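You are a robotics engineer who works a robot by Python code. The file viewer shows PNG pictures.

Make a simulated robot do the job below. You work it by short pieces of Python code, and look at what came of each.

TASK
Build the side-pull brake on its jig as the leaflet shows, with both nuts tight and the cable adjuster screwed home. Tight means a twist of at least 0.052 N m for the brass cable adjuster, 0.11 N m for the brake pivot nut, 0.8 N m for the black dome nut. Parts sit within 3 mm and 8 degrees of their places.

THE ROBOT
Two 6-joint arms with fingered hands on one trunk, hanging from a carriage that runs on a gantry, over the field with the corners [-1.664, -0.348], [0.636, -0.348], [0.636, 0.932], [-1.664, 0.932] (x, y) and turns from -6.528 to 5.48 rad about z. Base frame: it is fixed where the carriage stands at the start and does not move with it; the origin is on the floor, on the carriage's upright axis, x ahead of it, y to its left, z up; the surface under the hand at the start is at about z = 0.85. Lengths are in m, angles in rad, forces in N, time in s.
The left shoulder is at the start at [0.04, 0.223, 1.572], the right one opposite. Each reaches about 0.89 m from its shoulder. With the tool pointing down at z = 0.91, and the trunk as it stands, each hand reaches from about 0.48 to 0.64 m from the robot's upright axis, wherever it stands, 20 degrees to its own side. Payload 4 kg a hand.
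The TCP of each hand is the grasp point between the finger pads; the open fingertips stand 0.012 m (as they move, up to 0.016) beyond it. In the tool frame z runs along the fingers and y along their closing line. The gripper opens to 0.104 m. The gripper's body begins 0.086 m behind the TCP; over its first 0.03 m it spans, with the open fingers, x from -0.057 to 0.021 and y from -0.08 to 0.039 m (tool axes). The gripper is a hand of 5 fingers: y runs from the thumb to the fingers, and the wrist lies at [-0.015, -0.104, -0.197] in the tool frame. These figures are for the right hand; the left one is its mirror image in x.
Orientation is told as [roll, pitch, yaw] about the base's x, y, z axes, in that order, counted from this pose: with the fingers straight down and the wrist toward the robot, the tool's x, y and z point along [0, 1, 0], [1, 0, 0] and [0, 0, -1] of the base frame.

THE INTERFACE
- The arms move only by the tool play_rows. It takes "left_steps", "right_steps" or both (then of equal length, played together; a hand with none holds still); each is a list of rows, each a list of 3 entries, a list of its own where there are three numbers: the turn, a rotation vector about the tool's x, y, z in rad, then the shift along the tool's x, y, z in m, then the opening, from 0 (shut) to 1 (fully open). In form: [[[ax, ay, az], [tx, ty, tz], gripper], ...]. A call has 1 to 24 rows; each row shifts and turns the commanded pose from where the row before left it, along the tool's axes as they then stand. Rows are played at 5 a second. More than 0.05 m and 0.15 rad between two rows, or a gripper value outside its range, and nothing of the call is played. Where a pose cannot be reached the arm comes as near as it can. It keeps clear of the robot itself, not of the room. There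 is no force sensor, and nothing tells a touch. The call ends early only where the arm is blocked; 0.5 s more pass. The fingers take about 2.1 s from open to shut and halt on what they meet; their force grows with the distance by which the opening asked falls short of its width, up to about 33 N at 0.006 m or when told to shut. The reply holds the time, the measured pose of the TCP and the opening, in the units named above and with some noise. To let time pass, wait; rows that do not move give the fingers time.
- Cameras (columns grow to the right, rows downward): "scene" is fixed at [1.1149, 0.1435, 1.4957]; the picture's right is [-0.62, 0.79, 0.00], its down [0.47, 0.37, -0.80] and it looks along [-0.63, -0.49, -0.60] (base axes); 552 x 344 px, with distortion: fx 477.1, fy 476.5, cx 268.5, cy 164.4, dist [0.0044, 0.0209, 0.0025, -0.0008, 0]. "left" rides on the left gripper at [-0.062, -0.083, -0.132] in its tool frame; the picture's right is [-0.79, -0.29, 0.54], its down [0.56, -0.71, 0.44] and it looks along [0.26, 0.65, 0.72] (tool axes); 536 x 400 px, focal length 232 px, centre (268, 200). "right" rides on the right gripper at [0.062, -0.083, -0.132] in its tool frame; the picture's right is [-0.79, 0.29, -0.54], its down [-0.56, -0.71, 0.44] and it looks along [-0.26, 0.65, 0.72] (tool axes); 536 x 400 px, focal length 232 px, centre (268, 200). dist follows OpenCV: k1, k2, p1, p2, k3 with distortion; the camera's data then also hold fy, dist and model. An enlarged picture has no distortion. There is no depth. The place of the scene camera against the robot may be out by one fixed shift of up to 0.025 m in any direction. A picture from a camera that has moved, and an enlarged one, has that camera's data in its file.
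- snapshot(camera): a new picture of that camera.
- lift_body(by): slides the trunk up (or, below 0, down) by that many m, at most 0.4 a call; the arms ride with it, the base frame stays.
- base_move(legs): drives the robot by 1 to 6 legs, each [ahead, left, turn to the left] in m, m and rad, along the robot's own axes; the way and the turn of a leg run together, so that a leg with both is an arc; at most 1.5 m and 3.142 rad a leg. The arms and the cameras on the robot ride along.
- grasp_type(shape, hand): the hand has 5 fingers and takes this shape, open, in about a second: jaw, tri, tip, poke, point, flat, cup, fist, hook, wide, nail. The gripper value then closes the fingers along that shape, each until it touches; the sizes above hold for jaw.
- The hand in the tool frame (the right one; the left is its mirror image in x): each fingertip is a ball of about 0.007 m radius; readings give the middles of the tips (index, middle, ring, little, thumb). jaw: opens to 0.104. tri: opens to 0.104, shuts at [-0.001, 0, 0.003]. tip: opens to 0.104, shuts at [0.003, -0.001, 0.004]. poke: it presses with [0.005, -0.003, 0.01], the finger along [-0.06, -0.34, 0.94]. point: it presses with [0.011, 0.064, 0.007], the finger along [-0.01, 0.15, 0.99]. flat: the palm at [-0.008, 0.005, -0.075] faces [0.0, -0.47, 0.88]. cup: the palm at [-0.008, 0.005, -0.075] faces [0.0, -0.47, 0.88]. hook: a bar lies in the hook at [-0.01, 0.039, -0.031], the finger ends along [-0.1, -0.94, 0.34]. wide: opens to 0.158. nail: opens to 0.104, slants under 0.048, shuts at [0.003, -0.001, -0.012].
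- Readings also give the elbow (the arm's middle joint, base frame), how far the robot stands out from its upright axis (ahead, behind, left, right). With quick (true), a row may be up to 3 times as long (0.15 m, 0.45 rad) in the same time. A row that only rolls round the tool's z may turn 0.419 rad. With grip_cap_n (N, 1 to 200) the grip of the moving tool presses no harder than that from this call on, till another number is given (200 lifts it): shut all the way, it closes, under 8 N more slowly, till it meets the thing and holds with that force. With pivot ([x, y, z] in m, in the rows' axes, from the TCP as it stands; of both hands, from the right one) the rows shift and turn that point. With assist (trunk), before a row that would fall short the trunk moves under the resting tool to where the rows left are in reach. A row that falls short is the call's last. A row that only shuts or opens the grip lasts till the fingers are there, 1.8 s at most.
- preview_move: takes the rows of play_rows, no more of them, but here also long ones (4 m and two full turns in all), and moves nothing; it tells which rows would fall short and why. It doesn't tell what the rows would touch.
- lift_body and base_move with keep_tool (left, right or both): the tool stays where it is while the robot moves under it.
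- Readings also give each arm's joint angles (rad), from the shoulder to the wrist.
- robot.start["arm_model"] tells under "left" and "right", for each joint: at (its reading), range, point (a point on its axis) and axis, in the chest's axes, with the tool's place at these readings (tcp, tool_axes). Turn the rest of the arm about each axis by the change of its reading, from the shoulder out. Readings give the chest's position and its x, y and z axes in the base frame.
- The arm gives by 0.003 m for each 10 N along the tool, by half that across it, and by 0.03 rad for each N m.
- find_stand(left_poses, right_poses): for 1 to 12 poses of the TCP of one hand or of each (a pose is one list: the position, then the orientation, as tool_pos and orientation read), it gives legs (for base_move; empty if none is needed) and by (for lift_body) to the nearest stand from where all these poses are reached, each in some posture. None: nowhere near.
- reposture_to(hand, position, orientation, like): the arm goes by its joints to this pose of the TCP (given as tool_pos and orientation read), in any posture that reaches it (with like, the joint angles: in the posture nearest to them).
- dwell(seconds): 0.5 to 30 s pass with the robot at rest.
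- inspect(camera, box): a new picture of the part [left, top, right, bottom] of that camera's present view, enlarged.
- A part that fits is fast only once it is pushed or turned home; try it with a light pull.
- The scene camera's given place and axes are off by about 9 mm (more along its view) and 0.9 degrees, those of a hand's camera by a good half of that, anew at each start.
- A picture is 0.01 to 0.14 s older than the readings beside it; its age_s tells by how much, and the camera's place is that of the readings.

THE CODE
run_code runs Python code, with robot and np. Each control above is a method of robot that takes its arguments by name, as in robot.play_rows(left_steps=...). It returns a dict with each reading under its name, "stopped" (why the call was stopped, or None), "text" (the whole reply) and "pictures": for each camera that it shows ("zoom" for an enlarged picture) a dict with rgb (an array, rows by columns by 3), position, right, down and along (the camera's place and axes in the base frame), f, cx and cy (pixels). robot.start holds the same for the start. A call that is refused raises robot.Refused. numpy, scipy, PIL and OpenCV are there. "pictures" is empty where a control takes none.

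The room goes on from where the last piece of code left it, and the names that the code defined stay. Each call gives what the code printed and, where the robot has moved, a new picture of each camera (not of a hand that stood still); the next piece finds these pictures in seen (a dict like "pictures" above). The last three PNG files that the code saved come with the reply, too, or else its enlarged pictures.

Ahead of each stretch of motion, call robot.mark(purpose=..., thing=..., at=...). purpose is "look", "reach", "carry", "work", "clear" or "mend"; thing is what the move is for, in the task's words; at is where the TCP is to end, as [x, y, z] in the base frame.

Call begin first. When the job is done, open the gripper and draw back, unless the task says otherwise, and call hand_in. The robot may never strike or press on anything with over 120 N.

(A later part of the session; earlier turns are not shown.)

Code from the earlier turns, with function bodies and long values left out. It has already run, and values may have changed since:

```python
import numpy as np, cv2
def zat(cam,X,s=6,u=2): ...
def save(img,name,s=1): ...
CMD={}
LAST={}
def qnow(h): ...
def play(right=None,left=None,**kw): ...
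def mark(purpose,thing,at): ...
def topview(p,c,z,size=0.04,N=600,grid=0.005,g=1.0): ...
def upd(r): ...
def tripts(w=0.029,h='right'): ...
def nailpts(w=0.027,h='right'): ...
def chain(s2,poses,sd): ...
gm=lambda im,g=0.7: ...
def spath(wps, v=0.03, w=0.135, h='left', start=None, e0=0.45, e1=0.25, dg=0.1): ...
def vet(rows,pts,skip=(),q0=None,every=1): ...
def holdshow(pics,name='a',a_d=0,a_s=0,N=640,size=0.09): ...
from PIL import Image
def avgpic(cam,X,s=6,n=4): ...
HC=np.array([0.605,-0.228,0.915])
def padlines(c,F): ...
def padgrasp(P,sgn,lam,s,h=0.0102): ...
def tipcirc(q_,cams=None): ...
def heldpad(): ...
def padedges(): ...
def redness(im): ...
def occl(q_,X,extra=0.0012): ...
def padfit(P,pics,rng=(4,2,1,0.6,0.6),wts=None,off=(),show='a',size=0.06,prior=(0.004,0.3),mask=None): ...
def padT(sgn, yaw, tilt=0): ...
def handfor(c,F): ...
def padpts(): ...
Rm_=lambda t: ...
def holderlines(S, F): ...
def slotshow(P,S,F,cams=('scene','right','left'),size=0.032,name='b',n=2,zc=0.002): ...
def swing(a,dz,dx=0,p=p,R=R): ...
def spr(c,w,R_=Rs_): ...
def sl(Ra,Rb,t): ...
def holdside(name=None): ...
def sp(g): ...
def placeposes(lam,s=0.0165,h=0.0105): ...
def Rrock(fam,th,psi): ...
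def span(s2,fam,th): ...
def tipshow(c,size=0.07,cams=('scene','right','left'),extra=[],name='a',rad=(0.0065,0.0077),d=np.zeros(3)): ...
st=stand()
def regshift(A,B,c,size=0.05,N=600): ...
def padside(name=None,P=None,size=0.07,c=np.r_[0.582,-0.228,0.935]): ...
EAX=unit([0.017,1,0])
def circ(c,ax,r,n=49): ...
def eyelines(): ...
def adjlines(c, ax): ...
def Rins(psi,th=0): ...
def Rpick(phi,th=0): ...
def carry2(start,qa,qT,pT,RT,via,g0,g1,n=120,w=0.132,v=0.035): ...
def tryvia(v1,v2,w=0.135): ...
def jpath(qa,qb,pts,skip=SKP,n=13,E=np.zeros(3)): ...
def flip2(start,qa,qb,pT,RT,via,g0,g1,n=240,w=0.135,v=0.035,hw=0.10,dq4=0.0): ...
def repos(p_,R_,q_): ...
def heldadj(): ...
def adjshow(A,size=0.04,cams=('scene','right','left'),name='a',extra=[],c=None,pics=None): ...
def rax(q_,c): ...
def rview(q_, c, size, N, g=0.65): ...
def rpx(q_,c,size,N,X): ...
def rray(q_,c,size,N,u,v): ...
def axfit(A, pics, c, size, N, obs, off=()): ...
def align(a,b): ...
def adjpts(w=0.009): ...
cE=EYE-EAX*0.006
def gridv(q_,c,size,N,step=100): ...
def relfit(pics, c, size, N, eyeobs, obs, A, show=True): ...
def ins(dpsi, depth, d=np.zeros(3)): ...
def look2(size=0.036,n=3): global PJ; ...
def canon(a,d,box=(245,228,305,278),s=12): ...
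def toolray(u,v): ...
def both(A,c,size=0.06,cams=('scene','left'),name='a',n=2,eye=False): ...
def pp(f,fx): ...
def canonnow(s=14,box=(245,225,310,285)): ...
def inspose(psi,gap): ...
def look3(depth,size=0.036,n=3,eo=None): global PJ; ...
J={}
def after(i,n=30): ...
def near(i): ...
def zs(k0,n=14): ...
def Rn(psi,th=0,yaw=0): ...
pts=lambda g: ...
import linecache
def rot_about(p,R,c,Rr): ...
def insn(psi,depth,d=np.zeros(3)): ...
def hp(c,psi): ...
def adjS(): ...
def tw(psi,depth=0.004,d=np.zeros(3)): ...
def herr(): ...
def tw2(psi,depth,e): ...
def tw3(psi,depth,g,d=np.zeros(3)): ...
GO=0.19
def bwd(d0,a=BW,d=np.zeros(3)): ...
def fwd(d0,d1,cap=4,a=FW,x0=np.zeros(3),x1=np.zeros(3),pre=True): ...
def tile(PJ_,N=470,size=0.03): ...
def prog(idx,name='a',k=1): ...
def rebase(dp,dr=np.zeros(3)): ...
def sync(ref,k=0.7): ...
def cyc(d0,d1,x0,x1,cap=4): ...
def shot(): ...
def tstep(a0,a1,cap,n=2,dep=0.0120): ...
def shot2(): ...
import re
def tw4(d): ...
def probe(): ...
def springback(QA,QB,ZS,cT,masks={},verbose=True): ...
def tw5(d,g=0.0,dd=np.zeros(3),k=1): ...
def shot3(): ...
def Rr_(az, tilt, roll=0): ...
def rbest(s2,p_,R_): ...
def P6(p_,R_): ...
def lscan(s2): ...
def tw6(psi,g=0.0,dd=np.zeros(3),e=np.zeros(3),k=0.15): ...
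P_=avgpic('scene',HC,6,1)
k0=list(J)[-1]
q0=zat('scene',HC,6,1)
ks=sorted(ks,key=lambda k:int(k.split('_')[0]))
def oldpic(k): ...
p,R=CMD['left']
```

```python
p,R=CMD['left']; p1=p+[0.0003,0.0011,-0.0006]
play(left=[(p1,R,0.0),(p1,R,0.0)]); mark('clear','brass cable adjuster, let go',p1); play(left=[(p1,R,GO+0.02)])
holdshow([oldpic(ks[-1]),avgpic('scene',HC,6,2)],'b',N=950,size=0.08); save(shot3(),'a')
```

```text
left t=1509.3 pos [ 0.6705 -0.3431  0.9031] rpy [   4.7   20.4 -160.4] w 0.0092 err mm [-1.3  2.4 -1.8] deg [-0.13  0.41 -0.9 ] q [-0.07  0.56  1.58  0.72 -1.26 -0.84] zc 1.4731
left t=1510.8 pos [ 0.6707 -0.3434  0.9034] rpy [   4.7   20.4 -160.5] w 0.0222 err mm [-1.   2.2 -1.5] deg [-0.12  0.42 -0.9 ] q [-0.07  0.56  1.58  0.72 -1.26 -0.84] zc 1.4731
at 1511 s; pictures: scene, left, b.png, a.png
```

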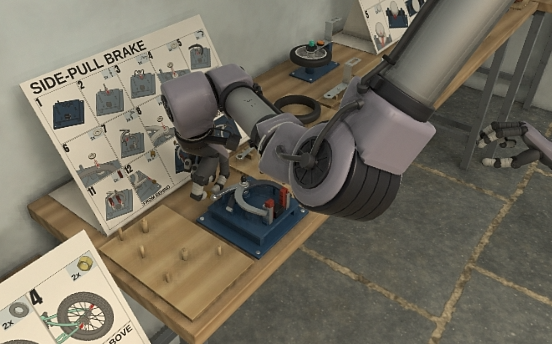

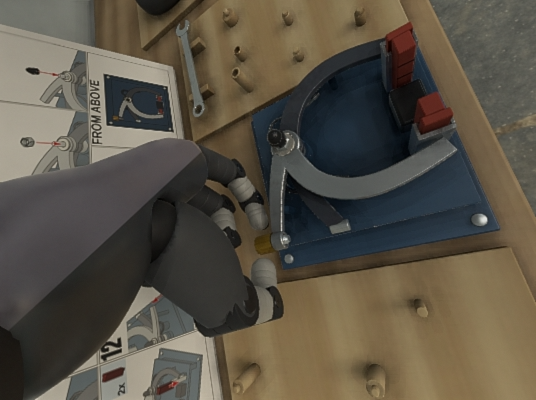

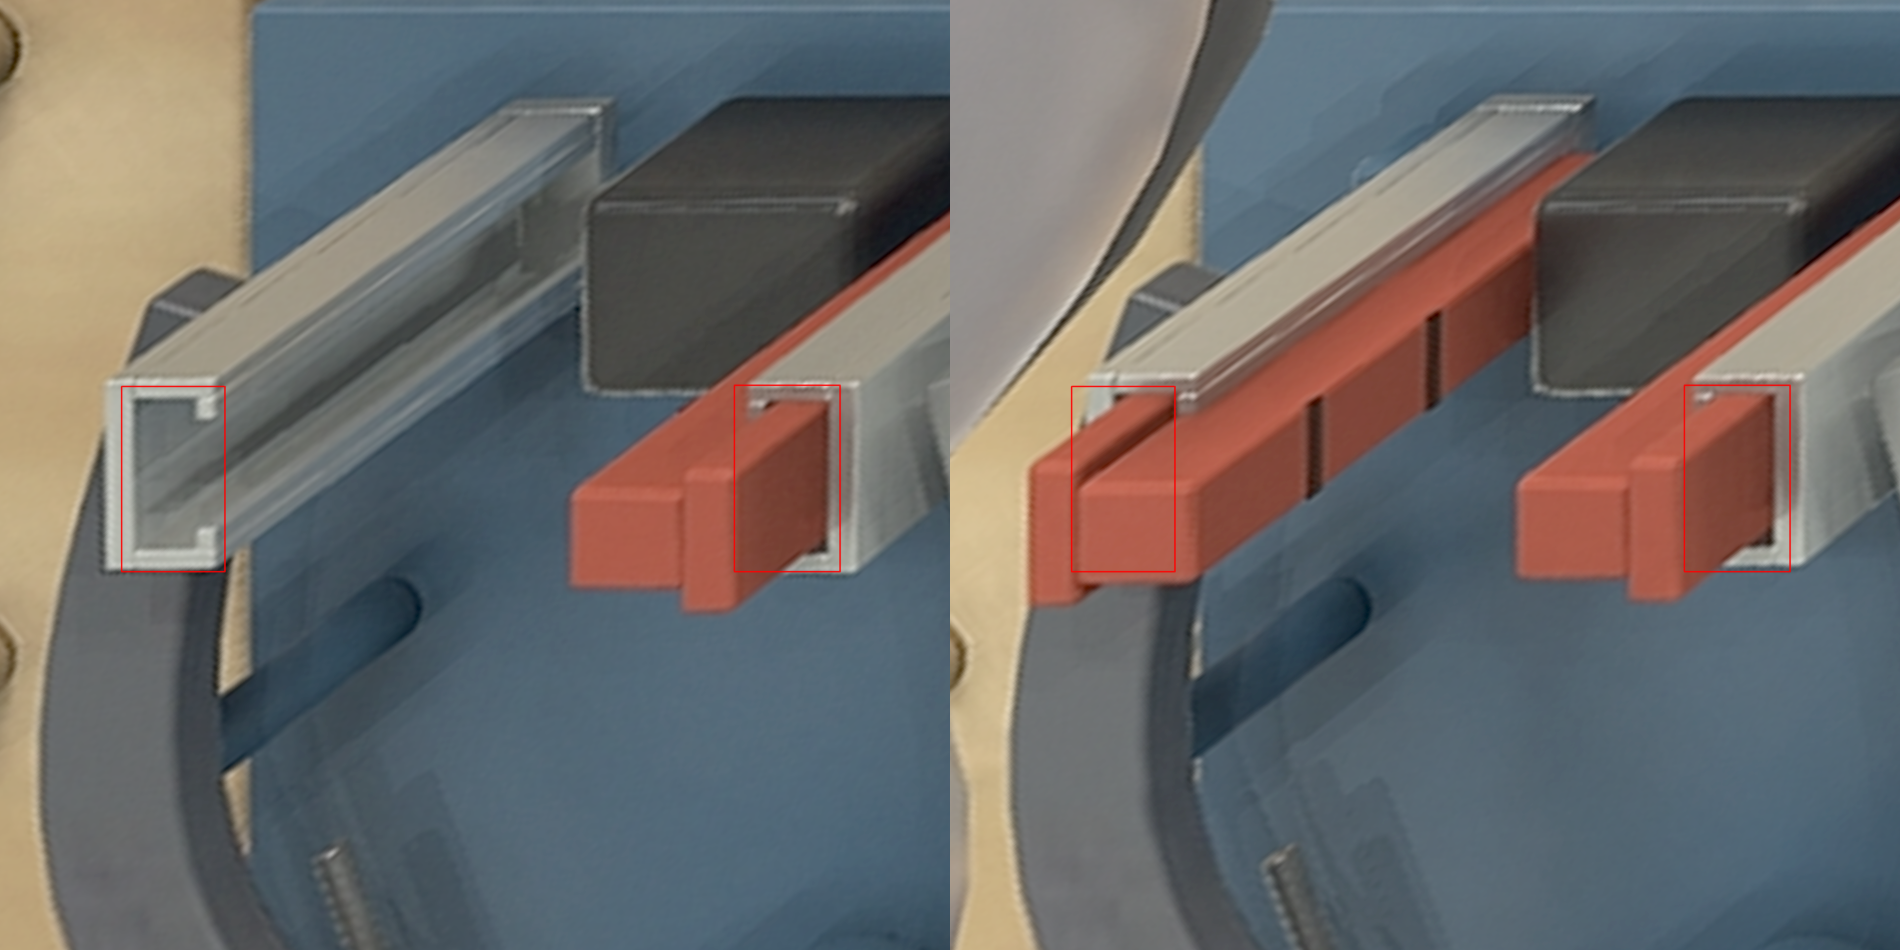

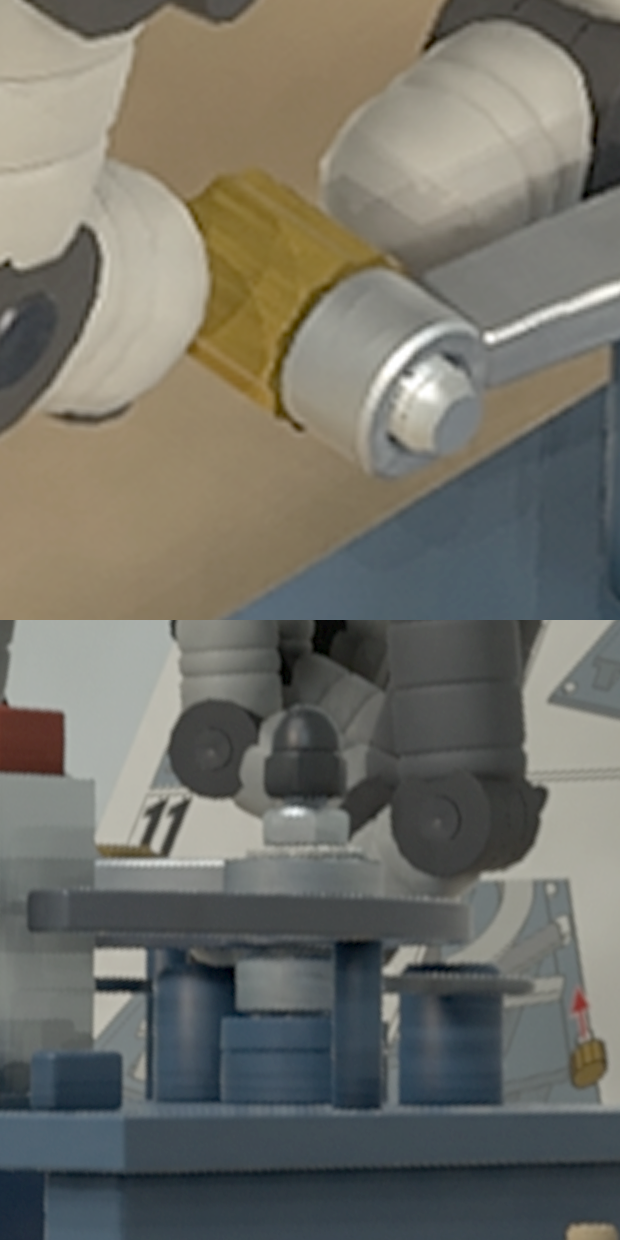

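```python
p,R=CMD['left']; R2=tw3(-40,0,0)[1]
wps=[(p+[0.0,-0.007,0.010],R,0.25),(p+[0.002,-0.009,0.045],R,0.36),(p+[0.0,0.005,0.11],sl(R,R2,0.5),0.8),(p+[0.0,0.05,0.19],R2,1.0)]
rows=spath(wps,v=0.025,w=0.1,dg=0.1); vet(rows,lambda g:nailpts(g*0.104,'left') if g<0.46 else tripts(g*0.104,'left'),skip=('rivet',))
print([ (r_[0]-p).round(4).tolist() for r_ in rows[:4]])
```

```text
13 rows, step [0.023 0.056] min margin 0.06 q end [-0.07  0.63  2.2   0.51 -1.95 -0.51]
  clear [(15.8, 'silver'), (24.7, 'silver'), (40.1, 'eye'), (38.5, 'eye'), (46.3, 'eye'), (51.6, 'dometop'), (54.0, 'dometop'), (62.3, 'dometop'), (73.7, 'dometop'), (87.2, 'dometop'), (100.0, 'dometop'), (108.9, 'dometop'), (113.1, 'dometop')]
[[0.0, -0.0064, 0.008], [0.0009, -0.0085, 0.0272], [0.002, -0.009, 0.0491], [0.0017, -0.0078, 0.0639]]
at 1511 s; pictures: none, as the robot has not moved
```

```python
for R2,end in ((R,[0.01,0.0,0.17]),(tw3(-35,0,0)[1],[0.01,0.0,0.16]),(tw3(-10,0,0)[1],[0.02,0.0,0.17])):
    wps=[(p+[0.0,-0.007,0.010],R,0.25),(p+[0.002,-0.009,0.045],R,0.38),(p+[0.005,-0.006,0.105],sl(R,R2,0.5),0.75),(p+end,R2,1.0)]
    rows=spath(wps,v=0.025,w=0.1,dg=0.1); m,_=chain(st,[(r_[0],r_[1]) for r_ in rows],qnow('left')); print(round(min(m),2))
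    if min(m)>0.2: break
vet(rows,lambda g:nailpts(g*0.104,'left') if g<0.46 else tripts(g*0.104,'left'),skip=('rivet',)); assert min(m)>0.2
mark('clear','side-pull brake, finished',rows[-1][0]); play(left=rows+[rows[-1]],grip_cap_n=200)
cF=np.array([0.615,-0.28,0.905]); S_=avgpic('scene',cF,4.5,3); save(np.hstack([rview(S_,cF,0.16,950),rview(avgpic('right',cF,5,2),cF,0.16,950)]),'a')
```

```text
0.48
11 rows, step [0.022 0.   ] min margin 0.48 q end [-0.22  1.1   2.03  1.09 -1.28 -0.4 ]
  clear [(15.9, 'silver'), (25.0, 'silver'), (40.5, 'eye'), (40.2, 'eye'), (50.9, 'eye'), (60.4, 'dometop'), (70.3, 'dometop'), (85.7, 'dometop'), (101.0, 'dometop'), (111.4, 'dometop'), (116.2, 'dometop')]
left t=1513.7 pos [ 0.6816 -0.3418  1.0732] rpy [   4.7   20.5 -160.5] w 0.0953 err mm [-0.1  3.7 -1.7] deg [-0.14  0.37 -0.94] q [-0.24  1.12  2.03  1.11 -1.25 -0.41] zc 1.4731
at 1514 s; pictures: scene, left, a.png
```

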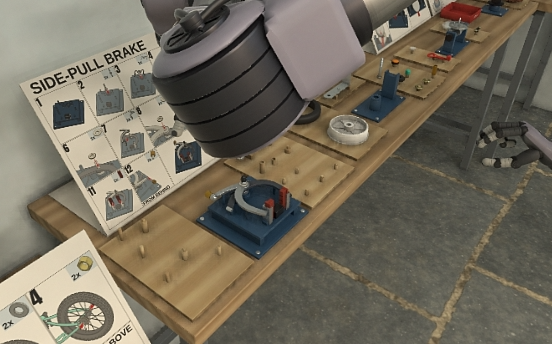

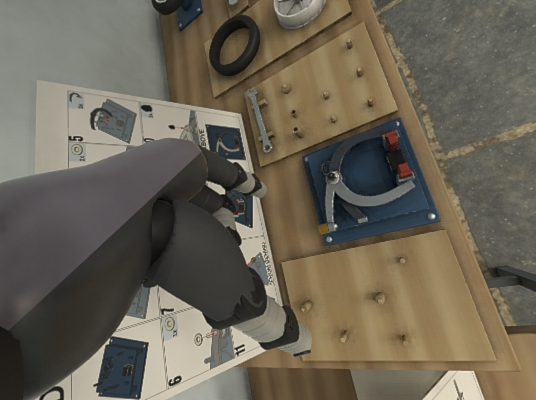

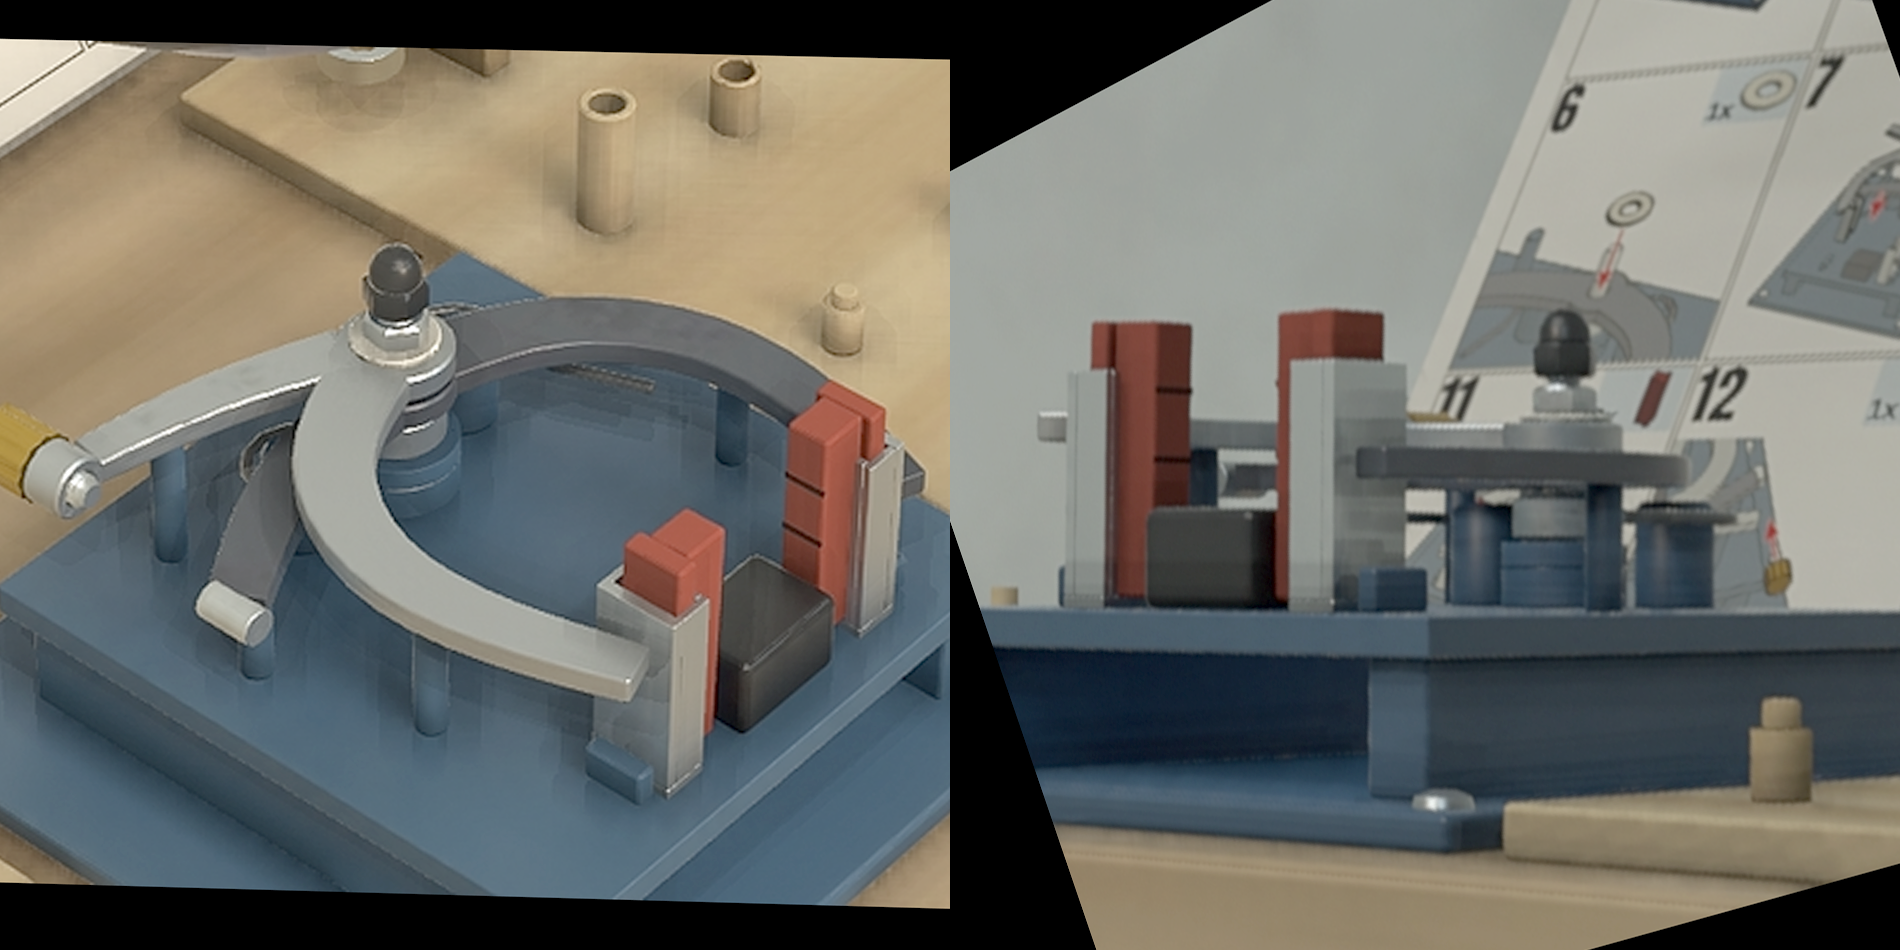

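```python
mark('clear','right hand, opened',np.array(LAST['right_tool_pos']))
upd(robot.play_rows(right_steps=[[[0,0,0],[0,0,0],1.0]]))
L_=zat('left',np.array([0.615,-0.28,0.905]),3,2); a_=topview(L_,np.r_[0.615,-0.28],0.912,0.16,900,0,0.7)
z_=robot.inspect(camera='left',box=[200,120,255,165])['pictures']['zoom']['rgb']; b_=gm(cv2.resize(z_,(1000,int(1000*z_.shape[0]/z_.shape[1])),interpolation=cv2.INTER_CUBIC),0.65)
pad=np.zeros((900,1000,3),np.uint8); pad[:b_.shape[0]]=b_[:900]; save(np.hstack([a_,pad]),'a')
save(np.hstack([rview(avgpic('scene',cE,6,3),cE+EAX*0.002,0.036,900),rview(zat('left',np.array([0.45,-0.36,0.865]),3,1),np.array([0.45,-0.36,0.865]),0.2,900)]),'b')
print(LAST['left_width'], LAST['right_width'])
```

```text
0.0971 0.1029
at 1521 s; pictures: scene, right, a.png, b.png
```

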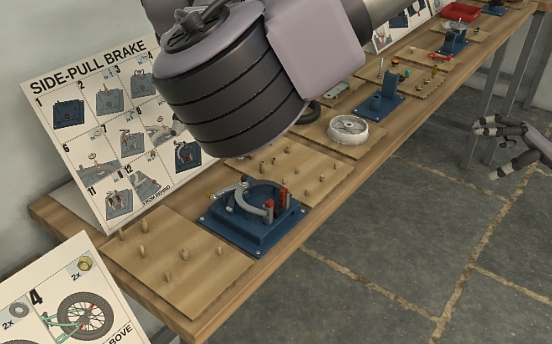

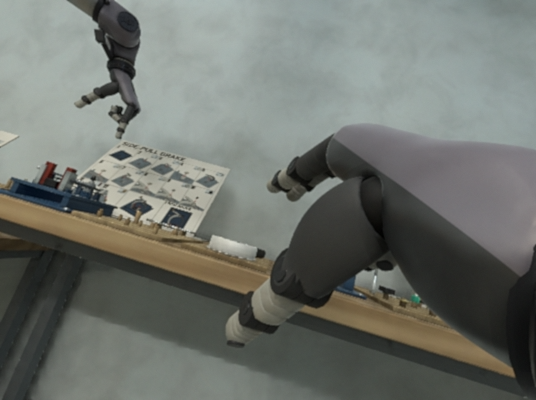

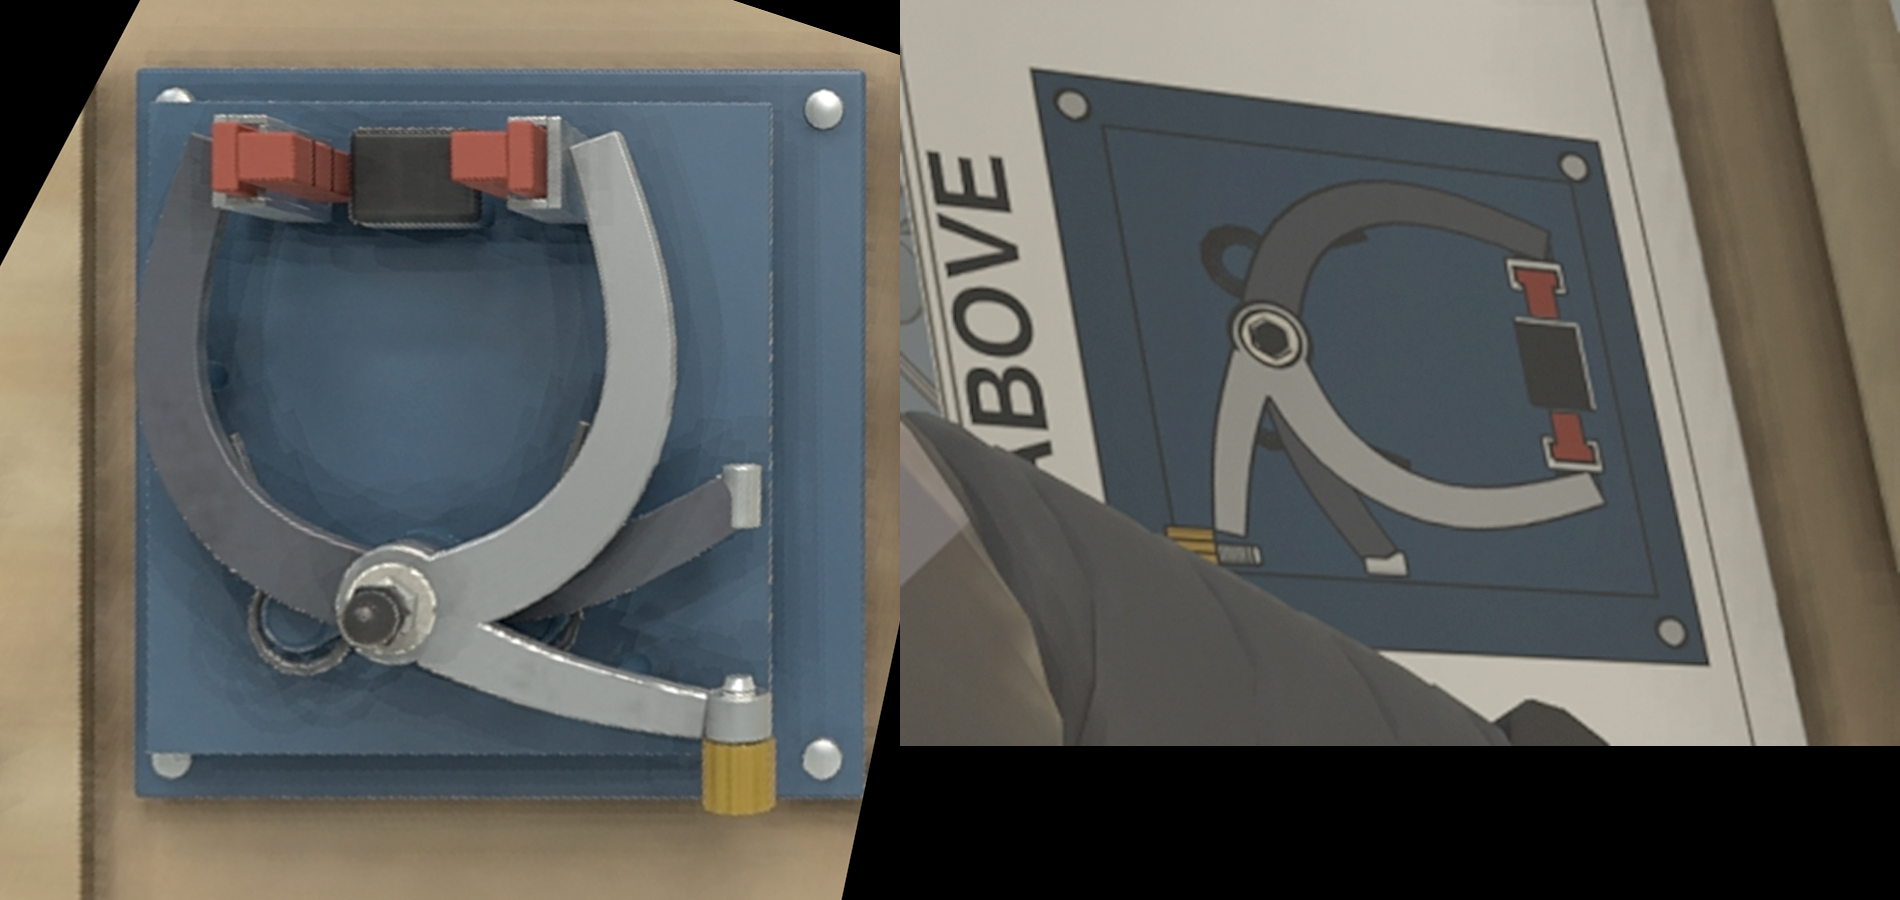

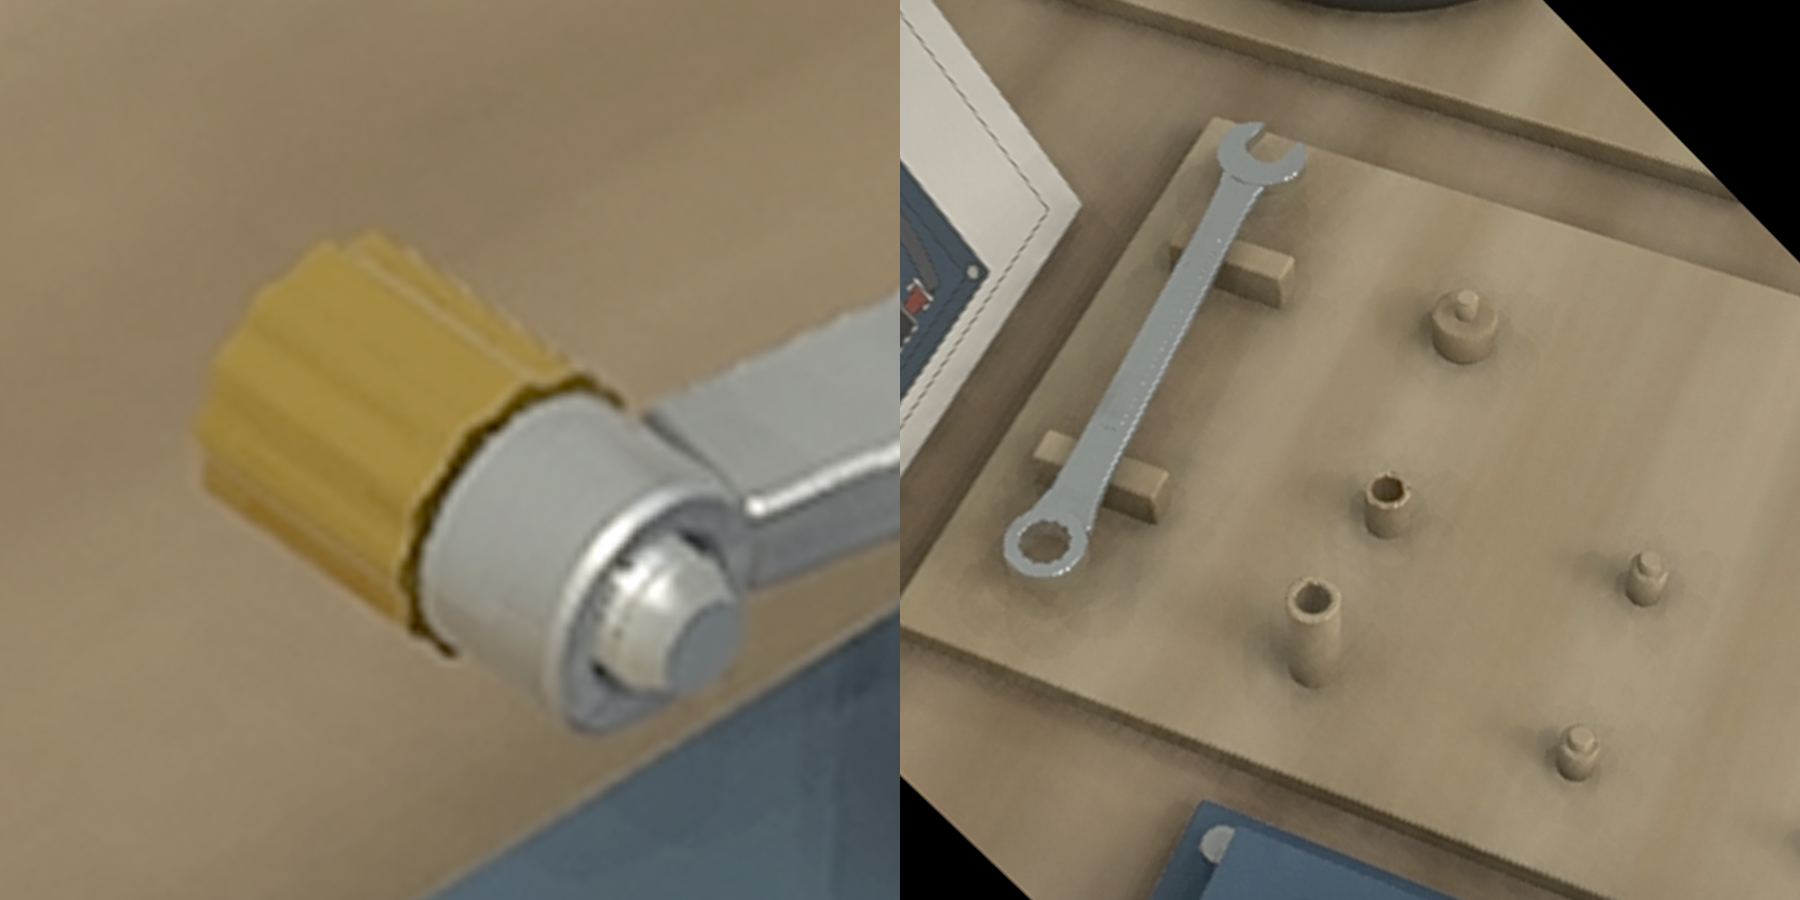

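Request:
hand_in()

```text
Handed in.
```

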